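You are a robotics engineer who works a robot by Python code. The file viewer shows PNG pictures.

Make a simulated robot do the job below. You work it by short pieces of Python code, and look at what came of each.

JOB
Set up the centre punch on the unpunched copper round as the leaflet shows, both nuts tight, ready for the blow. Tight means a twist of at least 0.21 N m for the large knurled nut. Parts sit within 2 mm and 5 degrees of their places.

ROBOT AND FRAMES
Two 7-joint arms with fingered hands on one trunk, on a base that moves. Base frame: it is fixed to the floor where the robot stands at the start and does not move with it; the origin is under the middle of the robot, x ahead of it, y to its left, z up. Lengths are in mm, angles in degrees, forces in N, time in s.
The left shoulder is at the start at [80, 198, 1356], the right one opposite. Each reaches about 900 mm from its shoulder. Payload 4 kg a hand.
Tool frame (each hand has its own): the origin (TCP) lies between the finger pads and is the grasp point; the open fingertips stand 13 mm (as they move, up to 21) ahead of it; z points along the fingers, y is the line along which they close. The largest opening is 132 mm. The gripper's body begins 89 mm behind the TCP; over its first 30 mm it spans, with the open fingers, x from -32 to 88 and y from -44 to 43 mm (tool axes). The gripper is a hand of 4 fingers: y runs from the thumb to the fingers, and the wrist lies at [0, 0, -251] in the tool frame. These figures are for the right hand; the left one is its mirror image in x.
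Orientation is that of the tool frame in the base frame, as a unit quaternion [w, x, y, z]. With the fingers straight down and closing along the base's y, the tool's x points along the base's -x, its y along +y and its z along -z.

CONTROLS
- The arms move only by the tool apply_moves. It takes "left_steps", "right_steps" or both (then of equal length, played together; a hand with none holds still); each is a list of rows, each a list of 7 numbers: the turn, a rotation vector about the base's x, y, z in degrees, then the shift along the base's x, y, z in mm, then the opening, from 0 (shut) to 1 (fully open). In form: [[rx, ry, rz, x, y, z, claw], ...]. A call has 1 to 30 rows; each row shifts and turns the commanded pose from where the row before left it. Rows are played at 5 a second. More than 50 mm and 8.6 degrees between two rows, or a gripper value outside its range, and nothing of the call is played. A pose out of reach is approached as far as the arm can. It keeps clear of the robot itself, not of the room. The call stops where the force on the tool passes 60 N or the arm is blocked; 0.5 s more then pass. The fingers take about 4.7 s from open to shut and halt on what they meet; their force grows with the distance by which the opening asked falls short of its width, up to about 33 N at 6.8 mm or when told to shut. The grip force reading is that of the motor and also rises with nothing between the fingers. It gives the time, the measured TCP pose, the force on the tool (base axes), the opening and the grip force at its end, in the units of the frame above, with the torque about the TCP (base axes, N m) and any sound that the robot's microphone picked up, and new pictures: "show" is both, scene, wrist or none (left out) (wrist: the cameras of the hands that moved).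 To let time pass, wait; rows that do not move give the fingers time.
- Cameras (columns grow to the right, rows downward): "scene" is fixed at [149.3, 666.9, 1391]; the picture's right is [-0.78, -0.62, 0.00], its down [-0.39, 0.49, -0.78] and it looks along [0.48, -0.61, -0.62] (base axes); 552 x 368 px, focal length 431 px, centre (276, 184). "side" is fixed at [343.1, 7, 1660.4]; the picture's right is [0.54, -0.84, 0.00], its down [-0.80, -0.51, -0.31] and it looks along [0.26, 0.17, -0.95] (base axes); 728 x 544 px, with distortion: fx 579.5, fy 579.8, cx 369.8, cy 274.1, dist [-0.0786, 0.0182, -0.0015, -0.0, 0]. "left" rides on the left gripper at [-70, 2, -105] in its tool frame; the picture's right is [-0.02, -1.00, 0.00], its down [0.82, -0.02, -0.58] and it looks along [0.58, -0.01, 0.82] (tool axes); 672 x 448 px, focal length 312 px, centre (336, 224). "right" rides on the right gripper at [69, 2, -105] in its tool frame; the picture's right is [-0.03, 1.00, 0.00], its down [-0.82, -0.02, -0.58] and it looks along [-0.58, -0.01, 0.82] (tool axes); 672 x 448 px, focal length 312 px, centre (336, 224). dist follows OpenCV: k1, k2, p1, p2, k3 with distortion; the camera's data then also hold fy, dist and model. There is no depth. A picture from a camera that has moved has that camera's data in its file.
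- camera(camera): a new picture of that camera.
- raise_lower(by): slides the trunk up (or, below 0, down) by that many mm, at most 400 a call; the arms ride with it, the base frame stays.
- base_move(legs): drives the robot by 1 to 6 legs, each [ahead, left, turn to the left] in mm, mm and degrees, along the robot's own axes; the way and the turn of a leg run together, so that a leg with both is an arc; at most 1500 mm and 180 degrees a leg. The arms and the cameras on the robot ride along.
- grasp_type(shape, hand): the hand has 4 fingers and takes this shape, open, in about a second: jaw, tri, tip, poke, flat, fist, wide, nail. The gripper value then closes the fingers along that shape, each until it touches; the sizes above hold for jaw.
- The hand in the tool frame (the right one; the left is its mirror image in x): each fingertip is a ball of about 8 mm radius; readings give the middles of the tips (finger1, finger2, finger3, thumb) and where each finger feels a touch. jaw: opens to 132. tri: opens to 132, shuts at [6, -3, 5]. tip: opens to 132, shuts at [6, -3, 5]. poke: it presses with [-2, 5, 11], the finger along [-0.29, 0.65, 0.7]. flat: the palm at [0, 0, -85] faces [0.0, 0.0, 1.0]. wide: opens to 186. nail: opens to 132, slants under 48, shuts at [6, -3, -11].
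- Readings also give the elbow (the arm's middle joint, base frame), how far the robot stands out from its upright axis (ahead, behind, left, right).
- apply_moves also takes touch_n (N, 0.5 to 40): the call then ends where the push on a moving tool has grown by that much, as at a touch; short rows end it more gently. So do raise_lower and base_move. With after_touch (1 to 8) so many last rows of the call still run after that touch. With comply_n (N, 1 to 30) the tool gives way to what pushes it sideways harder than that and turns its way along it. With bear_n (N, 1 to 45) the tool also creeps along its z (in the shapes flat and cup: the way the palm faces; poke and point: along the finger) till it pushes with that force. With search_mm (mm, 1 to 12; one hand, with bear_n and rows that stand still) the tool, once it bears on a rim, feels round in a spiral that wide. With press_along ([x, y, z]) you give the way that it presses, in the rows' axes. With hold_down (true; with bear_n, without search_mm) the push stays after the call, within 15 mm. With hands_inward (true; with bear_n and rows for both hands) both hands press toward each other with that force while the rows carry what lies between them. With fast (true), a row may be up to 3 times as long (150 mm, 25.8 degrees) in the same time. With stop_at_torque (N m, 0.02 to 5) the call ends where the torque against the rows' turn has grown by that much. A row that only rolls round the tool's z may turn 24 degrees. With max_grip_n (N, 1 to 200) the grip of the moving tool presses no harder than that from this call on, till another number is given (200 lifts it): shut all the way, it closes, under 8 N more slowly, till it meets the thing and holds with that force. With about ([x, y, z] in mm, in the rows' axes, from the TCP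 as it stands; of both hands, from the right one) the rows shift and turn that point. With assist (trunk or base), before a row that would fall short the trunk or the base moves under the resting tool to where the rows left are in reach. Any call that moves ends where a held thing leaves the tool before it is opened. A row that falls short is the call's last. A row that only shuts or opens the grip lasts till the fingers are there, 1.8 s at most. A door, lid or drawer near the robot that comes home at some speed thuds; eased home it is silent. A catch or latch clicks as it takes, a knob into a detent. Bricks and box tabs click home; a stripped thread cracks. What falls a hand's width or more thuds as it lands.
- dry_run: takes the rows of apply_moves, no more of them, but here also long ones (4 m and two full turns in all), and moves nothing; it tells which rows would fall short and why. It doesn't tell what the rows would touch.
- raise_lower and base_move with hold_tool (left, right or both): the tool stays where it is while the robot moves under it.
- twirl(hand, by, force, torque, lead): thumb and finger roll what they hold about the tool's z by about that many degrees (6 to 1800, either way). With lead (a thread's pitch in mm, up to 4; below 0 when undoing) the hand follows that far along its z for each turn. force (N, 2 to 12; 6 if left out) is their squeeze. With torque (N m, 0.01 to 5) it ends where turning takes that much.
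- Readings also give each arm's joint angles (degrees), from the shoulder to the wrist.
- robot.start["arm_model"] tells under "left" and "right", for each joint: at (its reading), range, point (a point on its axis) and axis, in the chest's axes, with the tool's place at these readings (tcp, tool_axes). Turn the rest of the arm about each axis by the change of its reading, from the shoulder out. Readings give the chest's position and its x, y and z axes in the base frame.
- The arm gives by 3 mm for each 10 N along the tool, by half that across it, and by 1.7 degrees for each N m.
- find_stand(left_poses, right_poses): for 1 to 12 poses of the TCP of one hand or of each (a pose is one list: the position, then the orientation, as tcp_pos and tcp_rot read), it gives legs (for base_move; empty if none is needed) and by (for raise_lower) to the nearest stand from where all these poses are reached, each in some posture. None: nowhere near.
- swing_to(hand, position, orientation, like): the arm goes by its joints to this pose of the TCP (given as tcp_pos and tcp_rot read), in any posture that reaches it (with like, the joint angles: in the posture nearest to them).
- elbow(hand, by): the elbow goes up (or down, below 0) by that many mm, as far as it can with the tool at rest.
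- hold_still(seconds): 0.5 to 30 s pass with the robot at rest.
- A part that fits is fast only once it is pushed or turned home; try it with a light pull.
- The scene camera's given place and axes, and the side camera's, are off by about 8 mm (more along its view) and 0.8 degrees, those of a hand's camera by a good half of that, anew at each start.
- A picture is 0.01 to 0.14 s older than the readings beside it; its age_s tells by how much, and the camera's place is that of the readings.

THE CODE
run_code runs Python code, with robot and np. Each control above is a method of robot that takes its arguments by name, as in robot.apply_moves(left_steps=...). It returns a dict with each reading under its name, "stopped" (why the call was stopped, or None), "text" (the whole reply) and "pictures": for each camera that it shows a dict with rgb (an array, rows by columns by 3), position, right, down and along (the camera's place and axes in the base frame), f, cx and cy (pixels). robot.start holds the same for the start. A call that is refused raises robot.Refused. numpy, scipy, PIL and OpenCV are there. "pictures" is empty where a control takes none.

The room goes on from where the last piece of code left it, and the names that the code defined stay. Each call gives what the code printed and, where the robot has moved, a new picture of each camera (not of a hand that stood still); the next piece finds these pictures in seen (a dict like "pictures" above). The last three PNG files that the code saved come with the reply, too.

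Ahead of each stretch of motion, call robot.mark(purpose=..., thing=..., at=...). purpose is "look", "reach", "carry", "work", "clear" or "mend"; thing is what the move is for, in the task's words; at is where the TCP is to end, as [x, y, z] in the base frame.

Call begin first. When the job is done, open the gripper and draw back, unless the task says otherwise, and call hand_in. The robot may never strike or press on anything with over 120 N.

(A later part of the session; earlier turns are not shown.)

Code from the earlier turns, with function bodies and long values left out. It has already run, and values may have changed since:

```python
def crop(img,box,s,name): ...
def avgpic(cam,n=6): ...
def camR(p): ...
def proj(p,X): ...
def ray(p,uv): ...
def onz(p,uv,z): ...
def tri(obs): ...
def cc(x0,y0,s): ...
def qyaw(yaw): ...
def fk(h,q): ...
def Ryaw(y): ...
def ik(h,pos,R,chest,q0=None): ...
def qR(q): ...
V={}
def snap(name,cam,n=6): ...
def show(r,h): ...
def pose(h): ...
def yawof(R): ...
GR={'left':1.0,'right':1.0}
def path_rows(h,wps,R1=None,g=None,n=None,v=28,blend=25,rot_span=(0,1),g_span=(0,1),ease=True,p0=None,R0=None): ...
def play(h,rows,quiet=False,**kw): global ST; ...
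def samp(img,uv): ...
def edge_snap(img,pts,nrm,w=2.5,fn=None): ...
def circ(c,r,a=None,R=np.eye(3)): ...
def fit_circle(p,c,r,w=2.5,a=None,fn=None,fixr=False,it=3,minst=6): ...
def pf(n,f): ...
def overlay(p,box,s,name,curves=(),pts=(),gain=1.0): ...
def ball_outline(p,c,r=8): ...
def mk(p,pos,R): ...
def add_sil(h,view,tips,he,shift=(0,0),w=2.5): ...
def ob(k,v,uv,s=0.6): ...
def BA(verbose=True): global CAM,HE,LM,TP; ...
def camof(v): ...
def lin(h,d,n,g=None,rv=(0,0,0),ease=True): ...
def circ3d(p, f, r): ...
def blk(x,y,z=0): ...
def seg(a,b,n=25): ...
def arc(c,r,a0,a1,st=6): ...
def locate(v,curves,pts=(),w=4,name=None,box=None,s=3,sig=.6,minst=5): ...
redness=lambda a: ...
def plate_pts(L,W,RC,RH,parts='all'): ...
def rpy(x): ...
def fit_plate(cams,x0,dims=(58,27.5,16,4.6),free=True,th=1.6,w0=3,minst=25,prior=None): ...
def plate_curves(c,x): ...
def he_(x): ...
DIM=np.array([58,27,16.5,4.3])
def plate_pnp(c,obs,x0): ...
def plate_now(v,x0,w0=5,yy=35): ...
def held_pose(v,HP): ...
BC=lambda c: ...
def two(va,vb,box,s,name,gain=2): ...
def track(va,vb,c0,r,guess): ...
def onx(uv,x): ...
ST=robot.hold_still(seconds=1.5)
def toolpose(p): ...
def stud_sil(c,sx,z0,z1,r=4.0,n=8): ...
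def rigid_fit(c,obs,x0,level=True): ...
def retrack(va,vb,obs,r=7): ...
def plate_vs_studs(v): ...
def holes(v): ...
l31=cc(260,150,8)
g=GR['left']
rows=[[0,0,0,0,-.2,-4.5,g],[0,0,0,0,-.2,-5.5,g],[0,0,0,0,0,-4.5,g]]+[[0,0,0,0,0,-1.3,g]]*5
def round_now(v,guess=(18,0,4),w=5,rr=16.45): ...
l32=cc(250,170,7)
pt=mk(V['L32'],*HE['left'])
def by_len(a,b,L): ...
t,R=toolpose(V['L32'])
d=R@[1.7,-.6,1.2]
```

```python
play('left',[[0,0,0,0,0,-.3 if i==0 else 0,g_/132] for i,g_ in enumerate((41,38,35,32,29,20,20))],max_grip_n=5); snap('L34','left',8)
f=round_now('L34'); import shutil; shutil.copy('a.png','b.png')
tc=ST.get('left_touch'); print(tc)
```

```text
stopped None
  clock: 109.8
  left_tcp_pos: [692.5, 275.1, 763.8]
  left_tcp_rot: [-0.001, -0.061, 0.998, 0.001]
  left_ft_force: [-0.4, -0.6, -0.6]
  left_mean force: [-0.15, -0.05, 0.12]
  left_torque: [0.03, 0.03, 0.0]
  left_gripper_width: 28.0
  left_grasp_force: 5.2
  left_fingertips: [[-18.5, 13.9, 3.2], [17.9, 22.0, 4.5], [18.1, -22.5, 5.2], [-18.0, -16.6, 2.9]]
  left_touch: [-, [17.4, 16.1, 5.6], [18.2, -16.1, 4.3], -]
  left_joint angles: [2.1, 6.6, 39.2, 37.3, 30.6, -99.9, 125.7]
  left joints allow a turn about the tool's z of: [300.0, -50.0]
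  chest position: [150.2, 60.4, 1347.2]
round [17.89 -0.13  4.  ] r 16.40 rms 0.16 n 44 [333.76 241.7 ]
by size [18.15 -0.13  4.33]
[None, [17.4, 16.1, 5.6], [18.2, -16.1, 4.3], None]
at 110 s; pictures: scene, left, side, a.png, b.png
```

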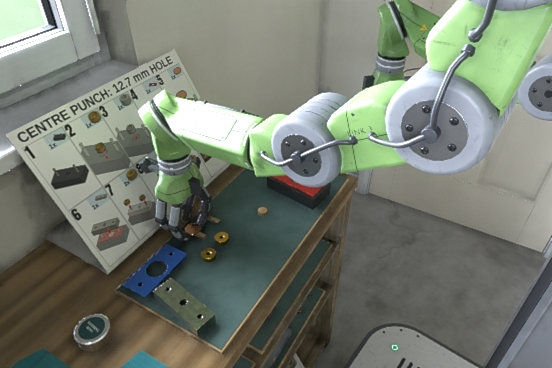

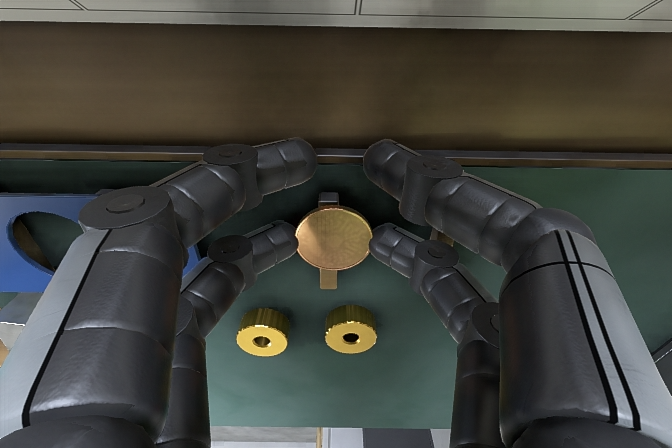

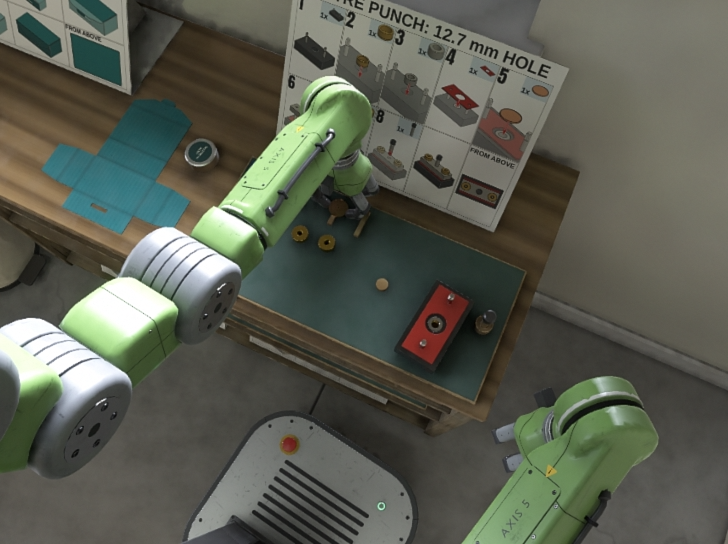

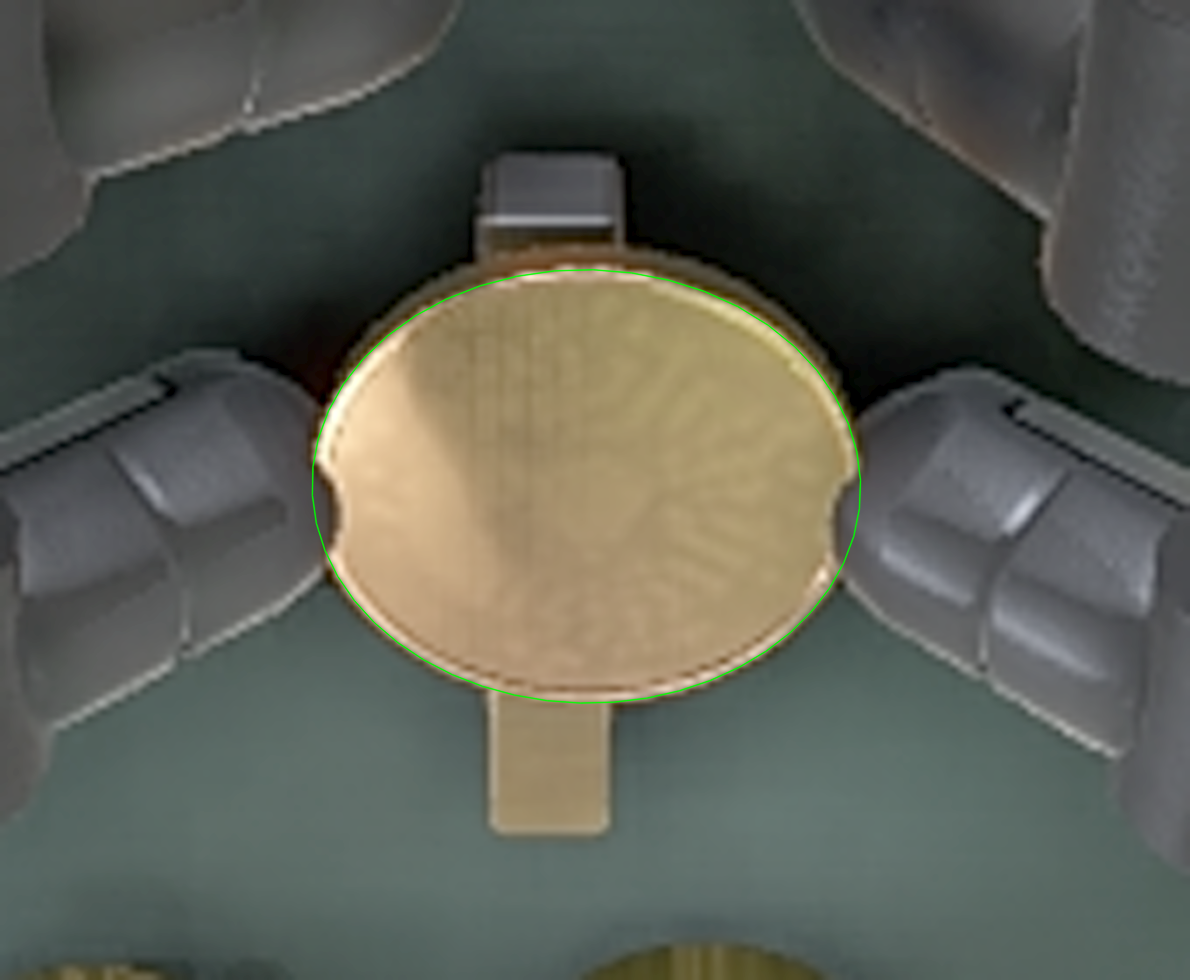

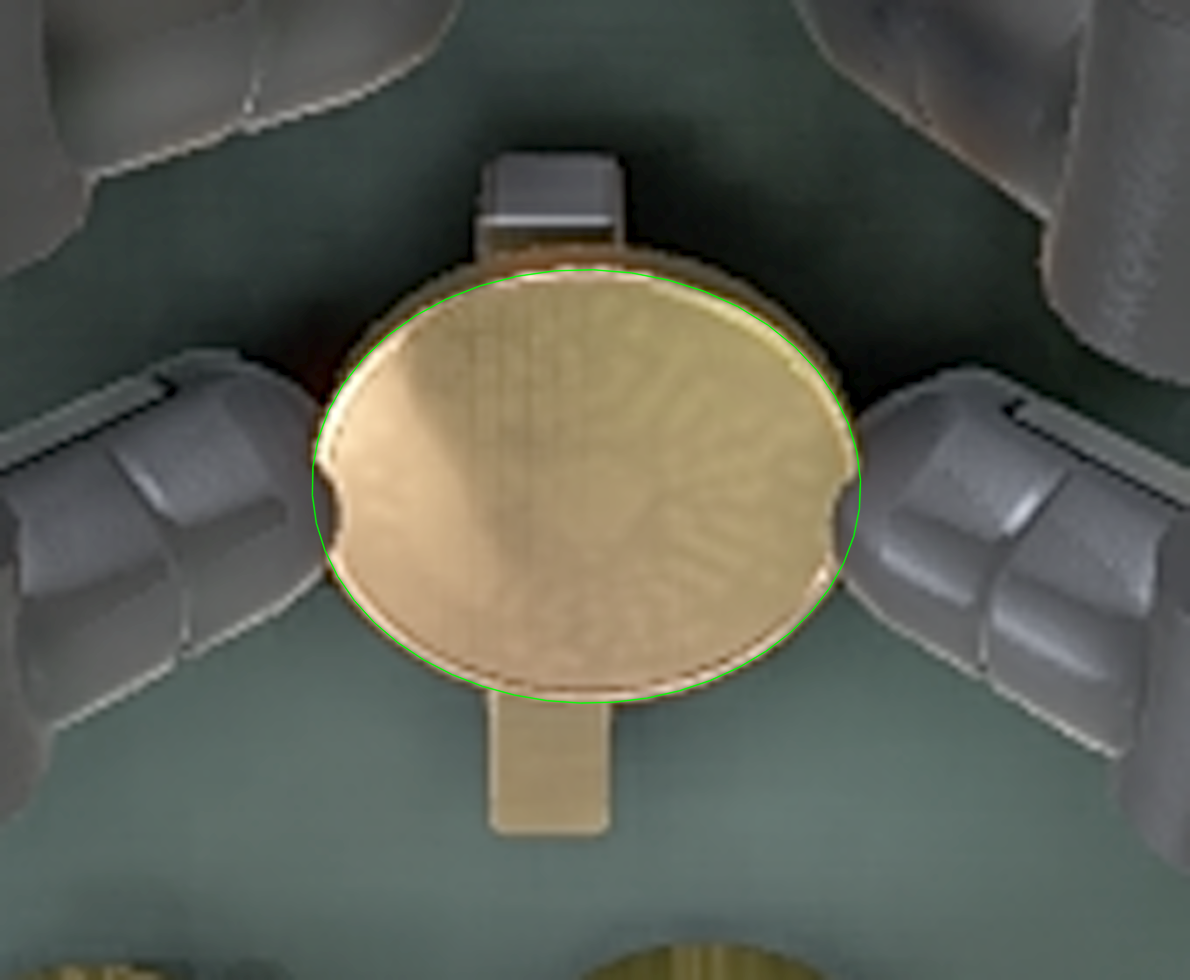

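```python
Rg=Ryaw(-64); tgt=blk(0,0,52)-Rg@[18,0,0]
robot.mark(purpose='carry',thing='copper round',at=[float(tgt[0]),float(tgt[1]),799])
play('left',lin('left',[0,0,10],3)); snap('L35','left',8)
f=round_now('L35')
c30=camof('L30'); q=fit_circle(c30,blk(0,0,1.8),16.6,w=3,fn=redness); pf('plate hole',q)
overlay(c30,(290,215,375,285),12,'b.png',[proj(c30,circ(q['c'],q['r']))],gain=1.6)
```

```text
stopped None
  clock: 111.1
  left_tcp_pos: [692.1, 275.7, 774.4]
  left_tcp_rot: [0.0, -0.061, 0.998, 0.001]
  left_ft_force: [-0.1, 0.3, 0.5]
  left_torque: [0.02, -0.02, 0.0]
  left_gripper_width: 28.0
  left_grasp_force: 4.5
  left_fingertips: [[-18.5, 13.9, 3.2], [17.9, 22.0, 4.5], [18.1, -22.5, 5.2], [-18.0, -16.6, 2.9]]
  left_touch: [-, [18.8, 16.0, 5.7], [17.6, -14.9, 4.9], -]
  left_joint angles: [2.3, 5.2, 41.3, 38.1, 31.6, -102.0, 126.5]
  left joints allow a turn about the tool's z of: [300.0, -50.0]
  chest position: [150.1, 60.3, 1347.2]
round [17.89 -0.12  4.  ] r 16.44 rms 0.15 n 42 [333.74 241.71]
by size [17.93 -0.12  4.04]
plate hole [583.74  32.12 783.8 ] r 16.26 rms 0.15 n 39 [332.81 250.94]
at 111 s; pictures: scene, left, side, a.png, b.png
```

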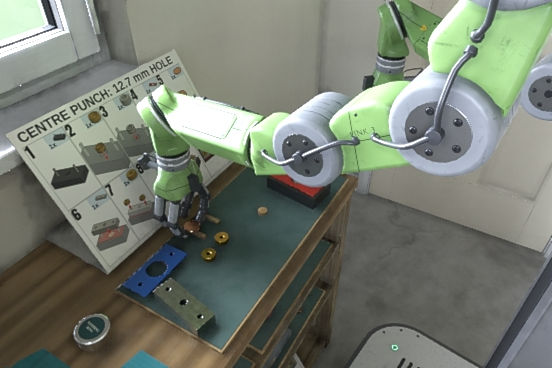

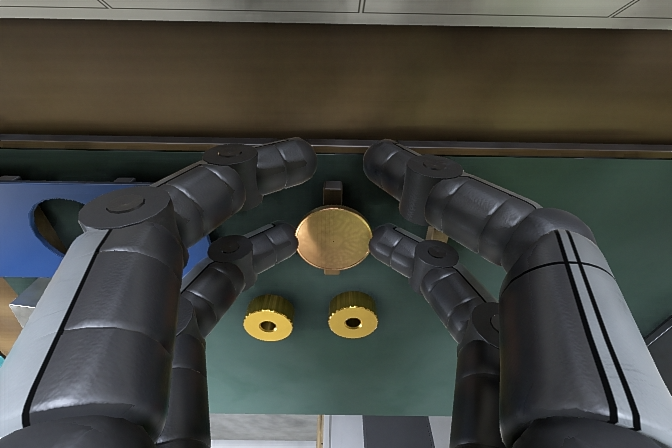

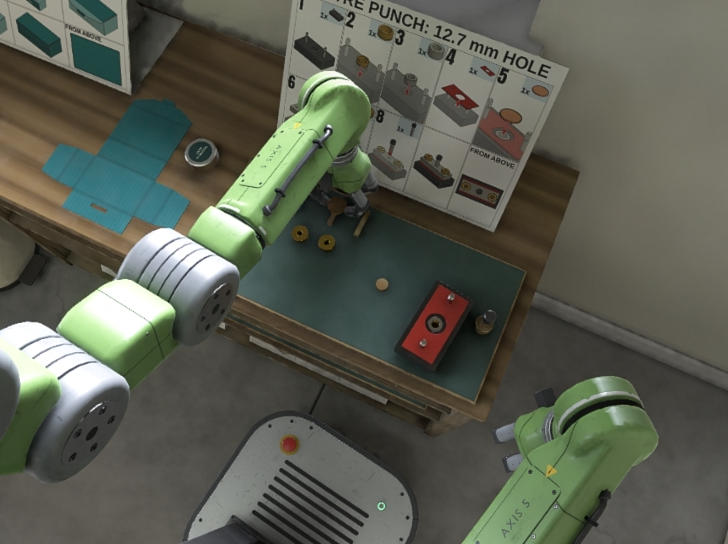

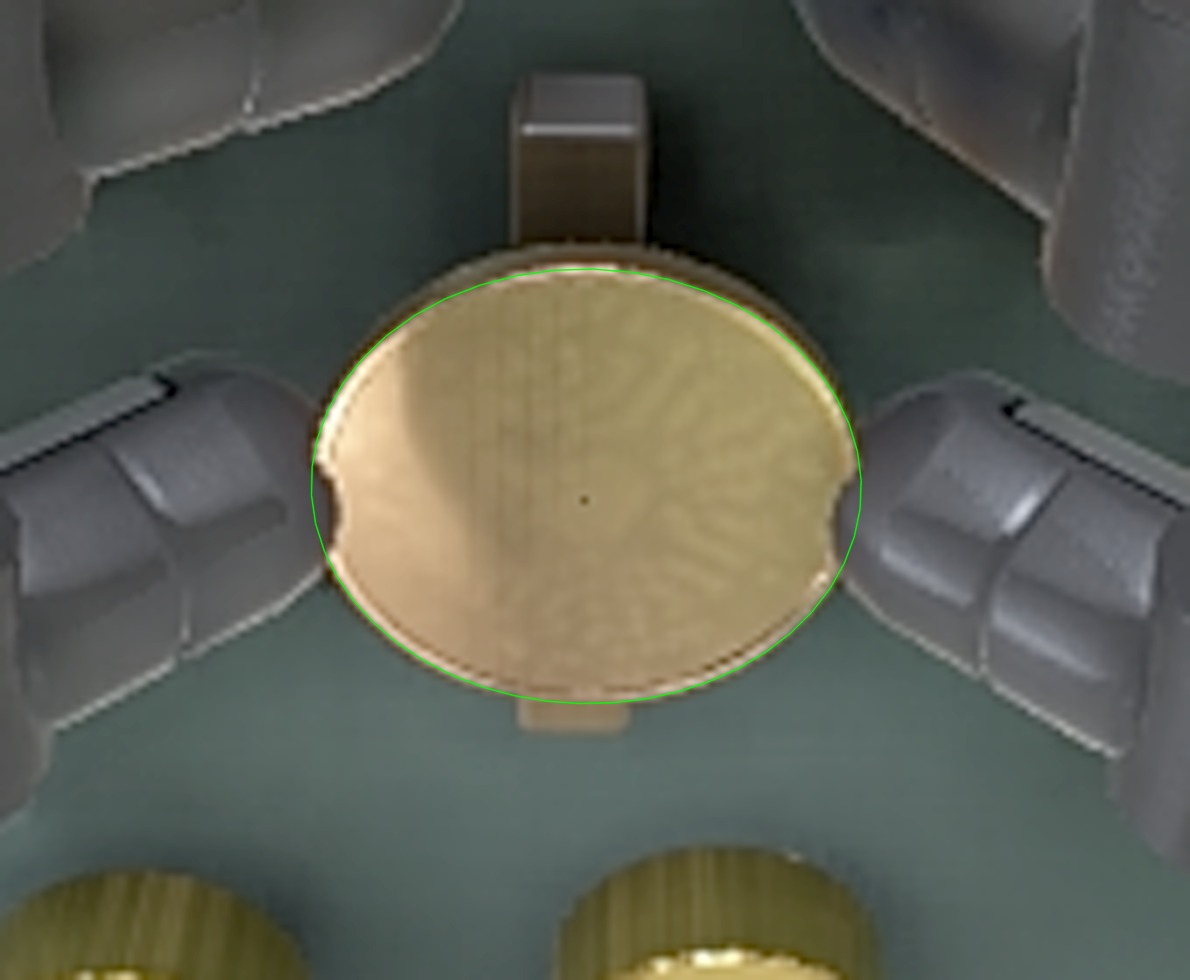

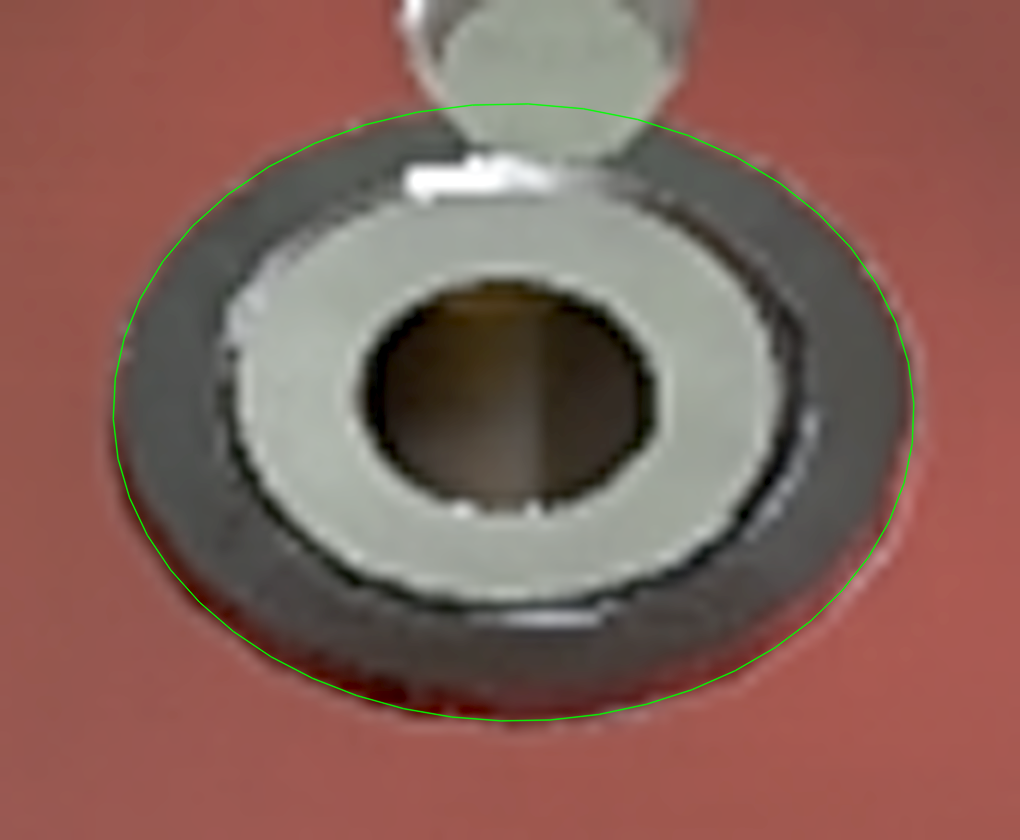

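```python
p0,R0=toolpose(V['L35'])
rows=path_rows('left',[p0+[-12,-5,70],tgt+[0,0,12],tgt],Rg,n=18,rot_span=(.1,.85),p0=p0,R0=R0,blend=30)
print(np.linalg.norm(np.array(rows)[:,:3],axis=1).max())
play('left',rows); snap('L36','left',8)
f=round_now('L36')
c=camof('L36')
def PC(c,z=2.8): return [proj(c,[blk(58,27,z),blk(58,-27,z),blk(-58,-27,z),blk(-58,27,z)]),proj(c,circ(blk(0,0,z),16.5))]
overlay(c,(180,60,500,300),4,'b.png',BC(c)+PC(c),gain=1.6)
```

```text
6.7671211130626725
stopped None
  clock: 117.4
  left_tcp_pos: [590.3, 11.2, 833.0]
  left_tcp_rot: [-0.001, 0.529, 0.849, 0.001]
  left_ft_force: [0.3, 0.7, 1.0]
  left_torque: [-0.01, 0.0, 0.0]
  left_gripper_width: 28.0
  left_grasp_force: 5.2
  left_fingertips: [[-18.5, 13.9, 3.2], [17.9, 22.0, 4.5], [18.1, -22.5, 5.2], [-18.0, -16.6, 2.9]]
  left_touch: [-, [19.1, 16.2, 5.4], [17.6, -15.7, 4.0], -]
  left_joint angles: [-34.3, -6.5, 54.8, 47.2, 39.4, -117.4, 99.8]
  left joints allow a turn about the tool's z of: [280.0, -80.0]
  chest position: [147.9, 60.0, 1344.5]
round [17.92 -0.19  4.  ] r 16.40 rms 0.17 n 41 [333.91 241.76]
by size [18.15 -0.2   4.3 ]
at 118 s; pictures: scene, left, side, a.png, b.png
```

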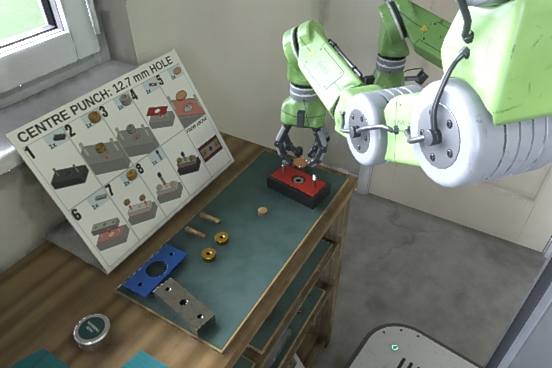

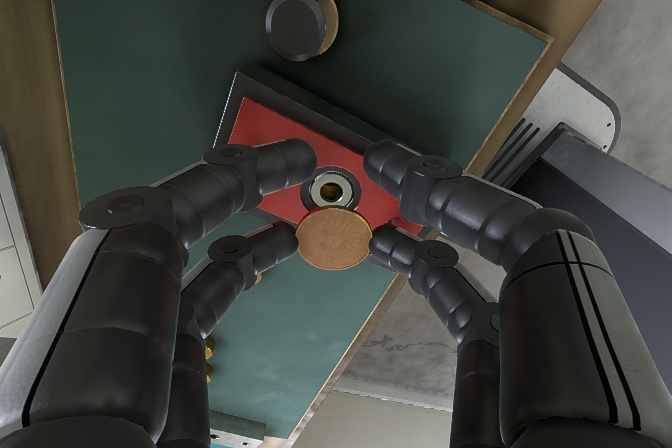

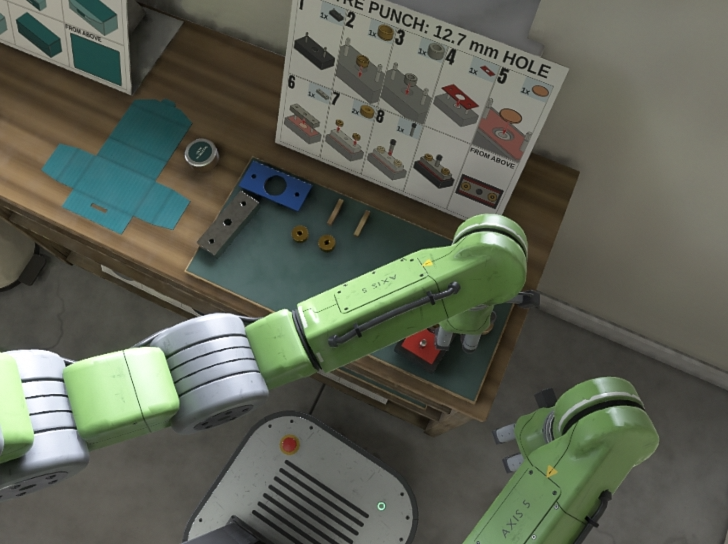

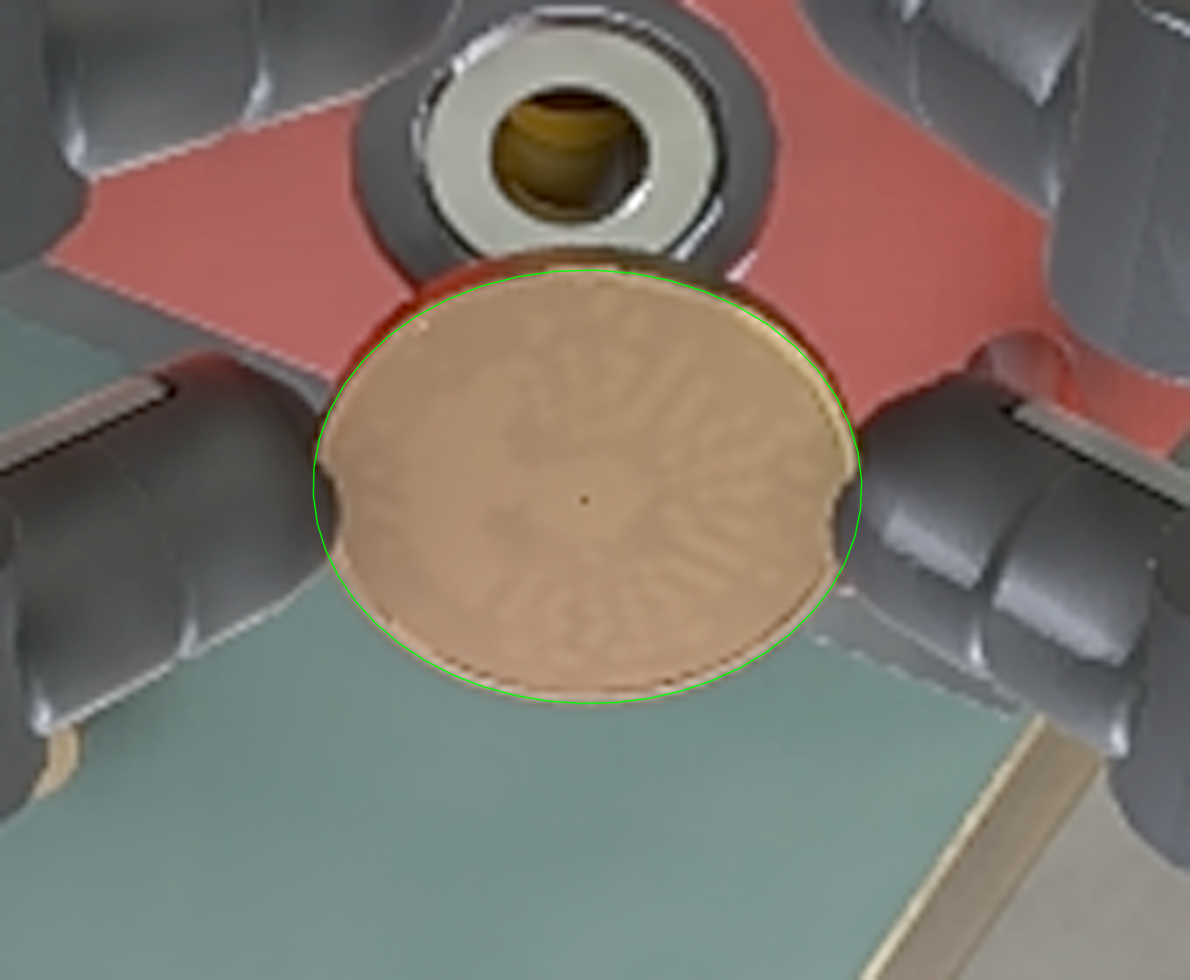

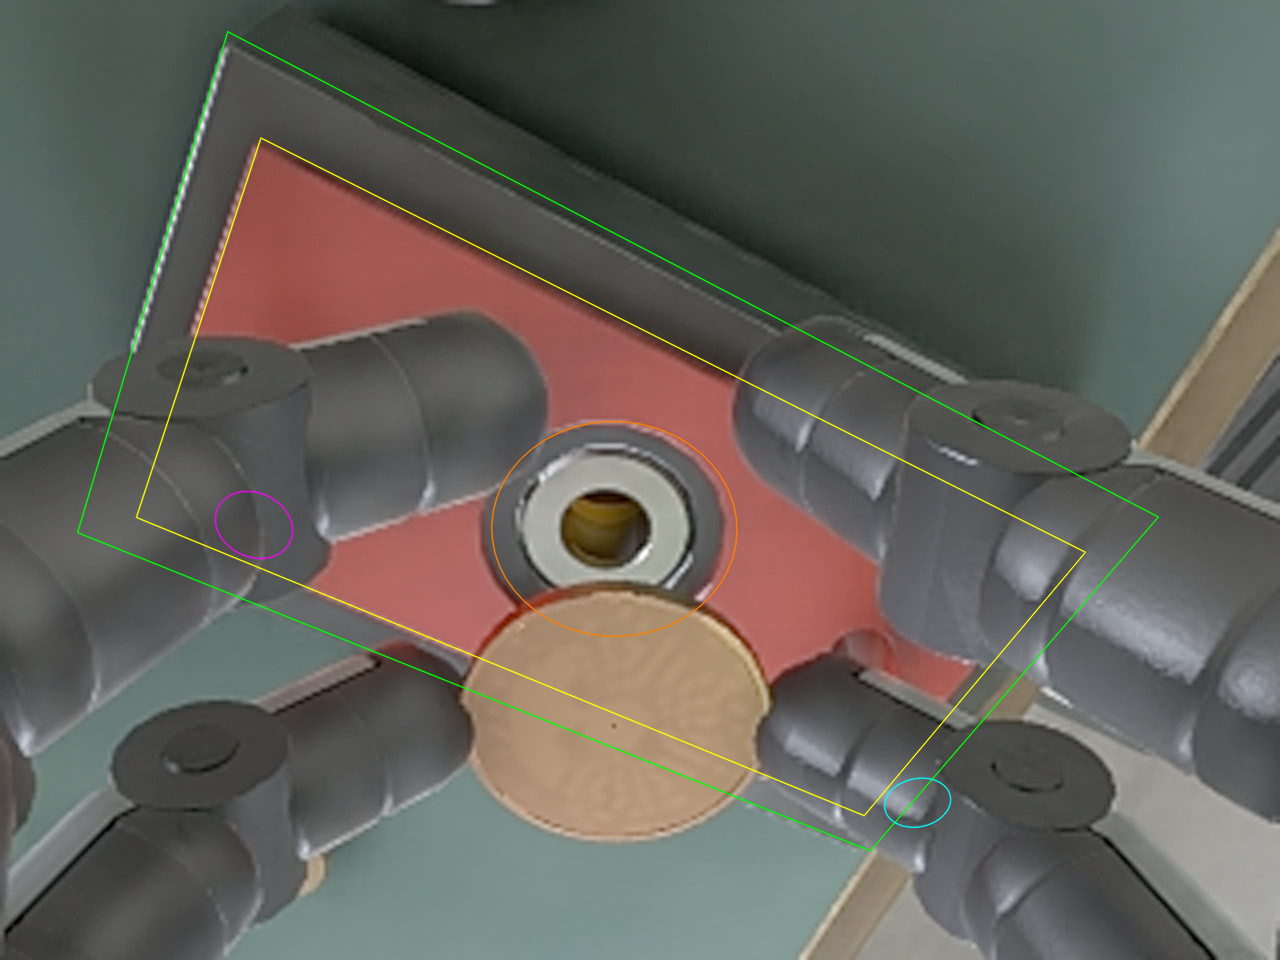

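```python
def plate_on_block(v,x0,w0=5,box=(180,60,500,300)):
    c=camof(v); x0=np.r_[x0[:3],0,0,x0[5]]
    x,E=fit_plate([c],x0,DIM,free=False,th=0,w0=w0,prior=np.array([50,50,50,.15,.15,20]),minst=15)
    overlay(c,box,4,'b.png',plate_curves(c,x),E[0][0][E[0][2]],gain=1.6); return x
x36=plate_on_block('L36',np.r_[blk(1,1,1),0,0,.3],w0=6); x36=plate_on_block('L36',x36,w0=2)
t,R=toolpose(V['L36']); rc=t+R@[17.92,-.15,4]; print('round top',rc,'to hole',x36[:3]-rc)
for z in (780,781): q=fit_circle(c,np.r_[x36[:2],z],6.35,w=3); pf('die',q)
for sx in(42,-42): print(R.T@(x36[:3]+rpy(x36[3:6])@[sx,0,0]-t))
```

```text
plate [583.25  32.61 783.29  -0.    -0.     0.16  58.    27.    16.5    4.3 ] rms 0.23 [41]
plate [583.25  32.61 783.29  -0.    -0.     0.16  58.    27.    16.5    4.3 ] rms 0.23 [41]
round top [582.67  28.97 828.92] to hole [  0.59   3.64 -45.62]
die [582.59  33.23 780.  ] r 6.36 rms 0.08 n 48 [331.29 192.51]
die [582.83  32.72 781.  ] r 6.31 rms 0.08 n 48 [331.29 192.51]
[ 2.41 39.75 49.57]
[ 39.25 -35.74  49.68]
at 118 s; pictures: b.png
```

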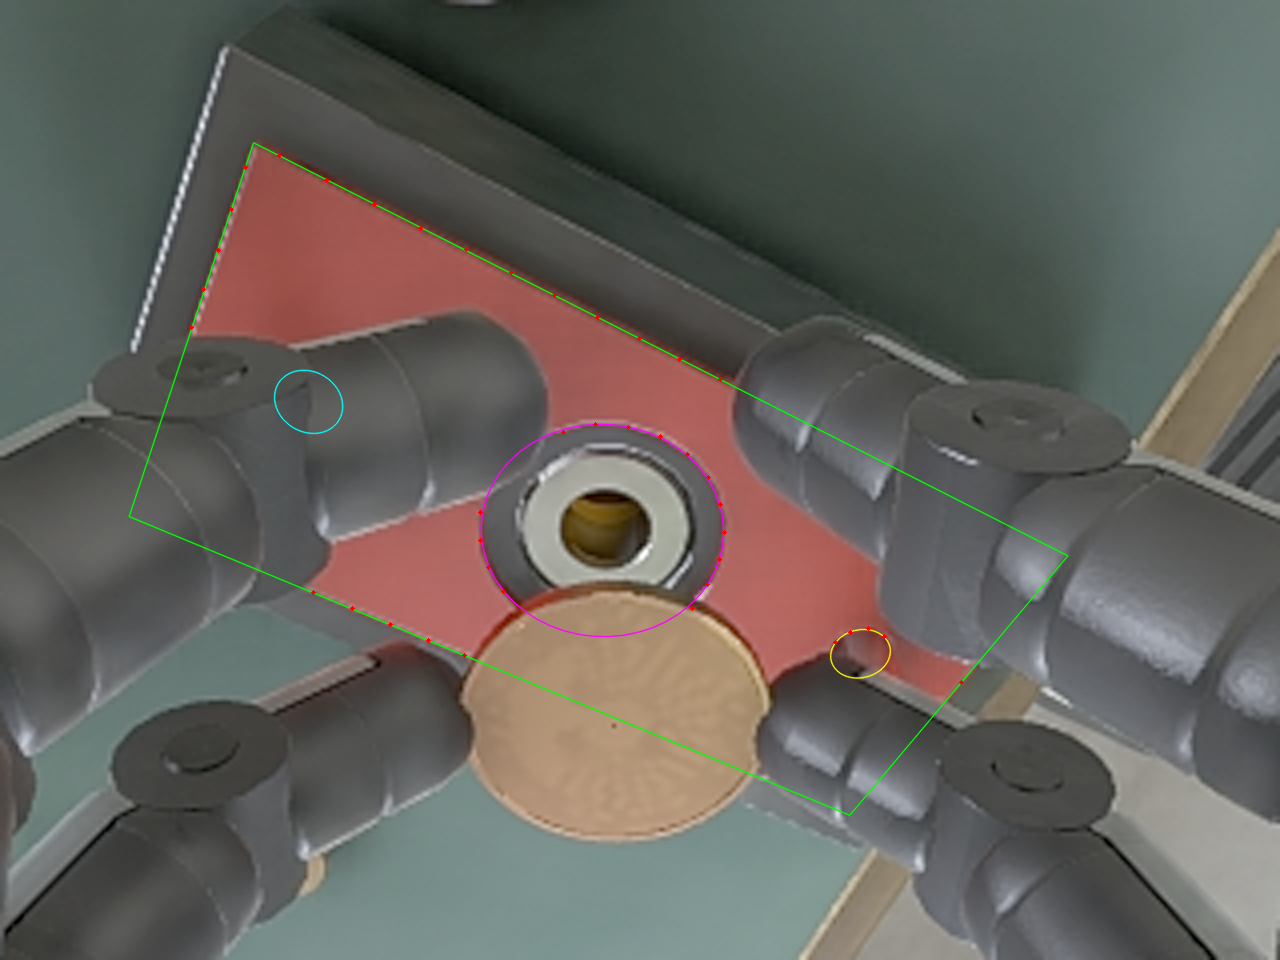

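```python
g=GR['left']
rows=[[0,0,0,.3,1.9,-.5,g],[0,0,0,.2,1.1,-3,g],[0,0,0,0,0,-8,g],[0,0,0,0,0,-9,g],[0,0,0,0,0,-8,g],[0,0,0,0,0,-3.8,g]]
play('left',rows,touch_n=4); snap('L37','left',8)
def round_vs_hole(v,x0):
    x=plate_on_block(v,x0,w0=6); x=plate_on_block(v,x,w0=2)
    t,R=toolpose(V[v]); rc=t+R@[17.92,-.15,4]; print('round top',rc,'to hole',x[:3]-rc,'in tool',R.T@(x[:3]-rc))
    overlay(V[v],(270,180,400,290),9,'a.png',gain=1.5); return x
x37=round_vs_hole('L37',x36)
```

```text
stopped None
  clock: 121.8
  left_tcp_pos: [589.5, 12.4, 800.0]
  left_tcp_rot: [-0.001, 0.529, 0.849, 0.001]
  left_ft_force: [0.3, 0.5, 0.2]
  left_torque: [-0.01, -0.04, -0.01]
  left_gripper_width: 28.0
  left_grasp_force: 5.3
  left_fingertips: [[-18.5, 13.9, 3.2], [17.9, 22.0, 4.5], [18.1, -22.5, 5.2], [-18.0, -16.6, 2.9]]
  left_touch: [-, [19.3, 15.8, 5.4], [18.5, -15.6, 5.1], -]
  left_joint angles: [-34.0, -4.6, 49.7, 45.9, 36.0, -111.0, 96.2]
  left joints allow a turn about the tool's z of: [270.0, -80.0]
  chest position: [148.0, 59.9, 1344.5]
plate [582.38  32.06 783.23  -0.    -0.     0.21  58.    27.    16.5    4.3 ] rms 0.24 [23]
plate [582.38  32.06 783.23  -0.    -0.     0.21  58.    27.    16.5    4.3 ] rms 0.23 [23]
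round top [581.98  30.48 796.23] to hole [  0.4    1.58 -13.  ] in tool [ 1.21  1.05 13.01]
at 122 s; pictures: scene, left, side, b.png, a.png
```

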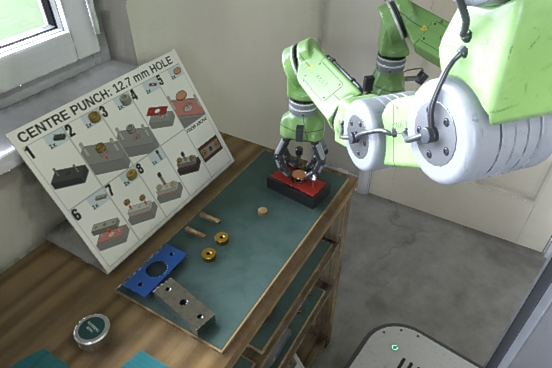

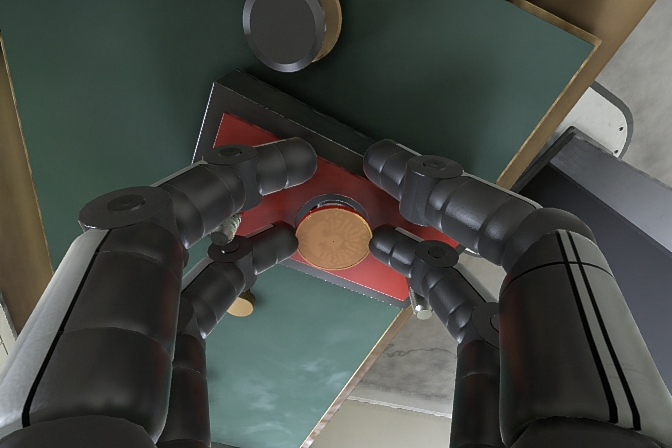

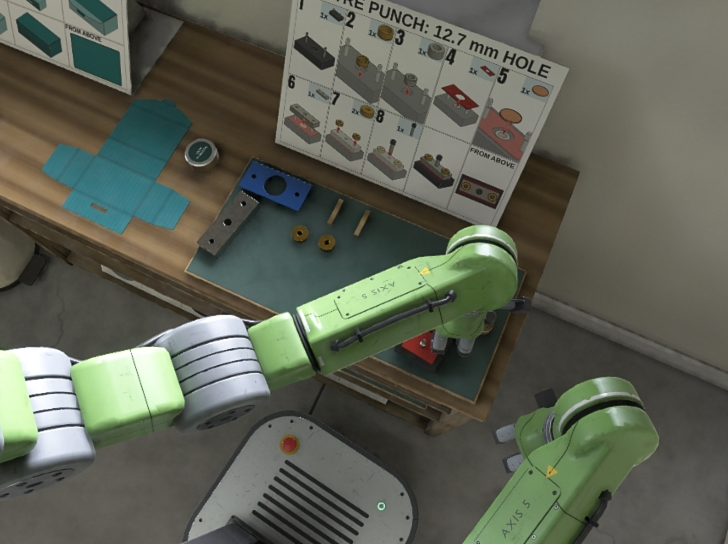

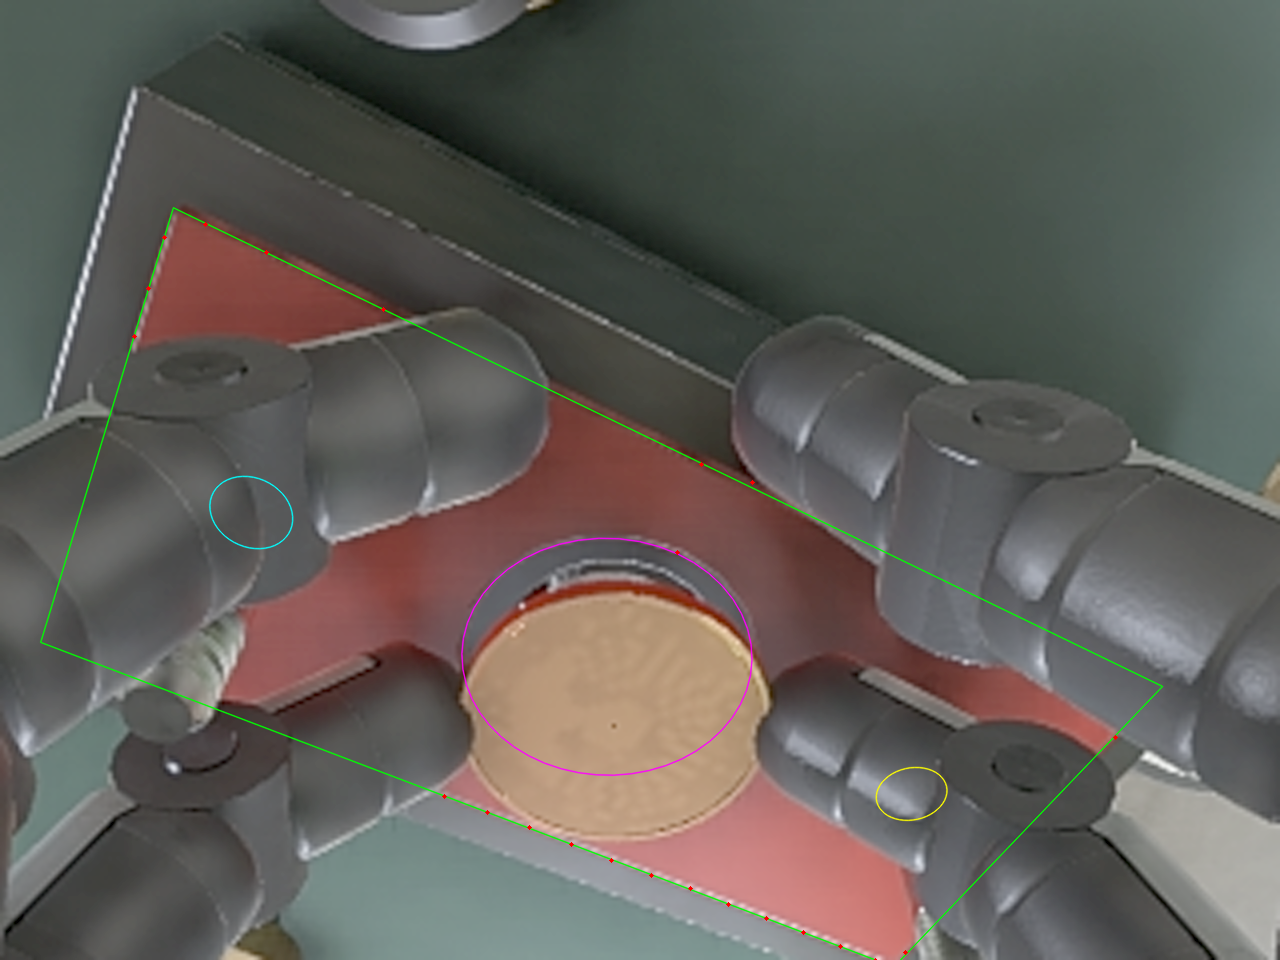

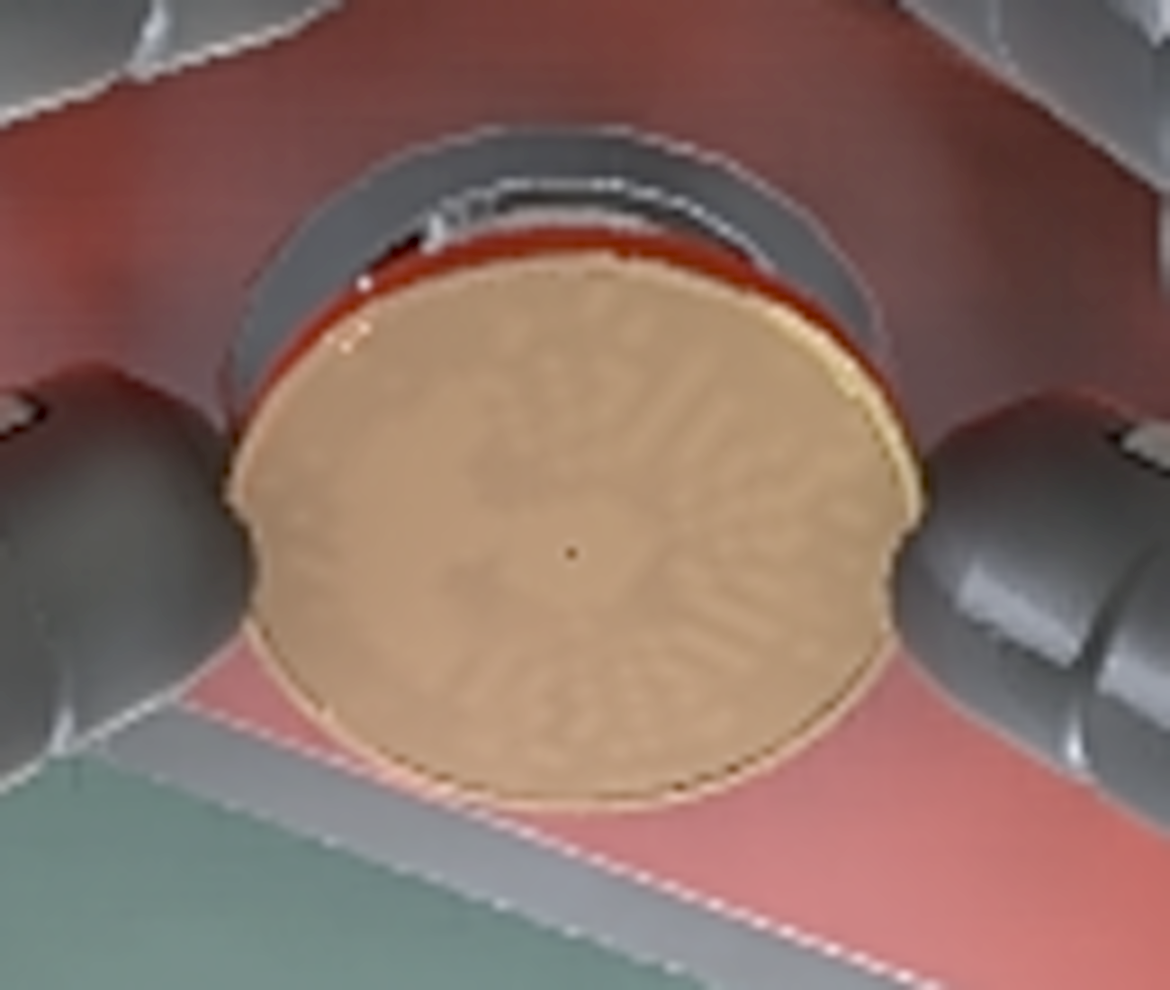

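```python
rows=[[0,0,0,.2,.8,-.7,g],[0,0,0,.15,.5,-.7,g],[0,0,0,0,0,0,g]]
play('left',rows); snap('L38','left',8)
x38=round_vs_hole('L38',x37)
snap('R20','right',8);overlay(V['R20'],(365,325,455,395),12,'c.png',gain=1.6)
```

```text
stopped None
  clock: 124.8
  left_tcp_pos: [590.8, 15.4, 798.5]
  left_tcp_rot: [-0.001, 0.529, 0.849, 0.001]
  left_ft_force: [-0.5, 0.0, 0.3]
  left_torque: [0.02, 0.0, 0.01]
  left_gripper_width: 28.0
  left_grasp_force: 5.2
  left_fingertips: [[-18.5, 13.9, 3.2], [17.9, 22.0, 4.5], [18.1, -22.5, 5.2], [-18.0, -16.6, 2.9]]
  left_touch: [-, [19.1, 16.2, 5.4], [17.8, -16.0, 5.7], -]
  left_joint angles: [-33.8, -4.7, 49.6, 46.0, 35.8, -110.7, 95.8]
  left joints allow a turn about the tool's z of: [270.0, -80.0]
  chest position: [148.0, 60.0, 1344.5]
plate [581.82  31.04 784.58  -0.01  -0.     0.13  58.    27.    16.5    4.3 ] rms 0.23 [26]
plate [581.82  31.03 784.59  -0.01  -0.     0.13  58.    27.    16.5    4.3 ] rms 0.23 [26]
round top [582.39  32.8  794.72] to hole [ -0.57  -1.78 -10.12] in tool [-1.37 -1.29 10.12]
at 127 s; pictures: scene, side, b.png, a.png, c.png
```

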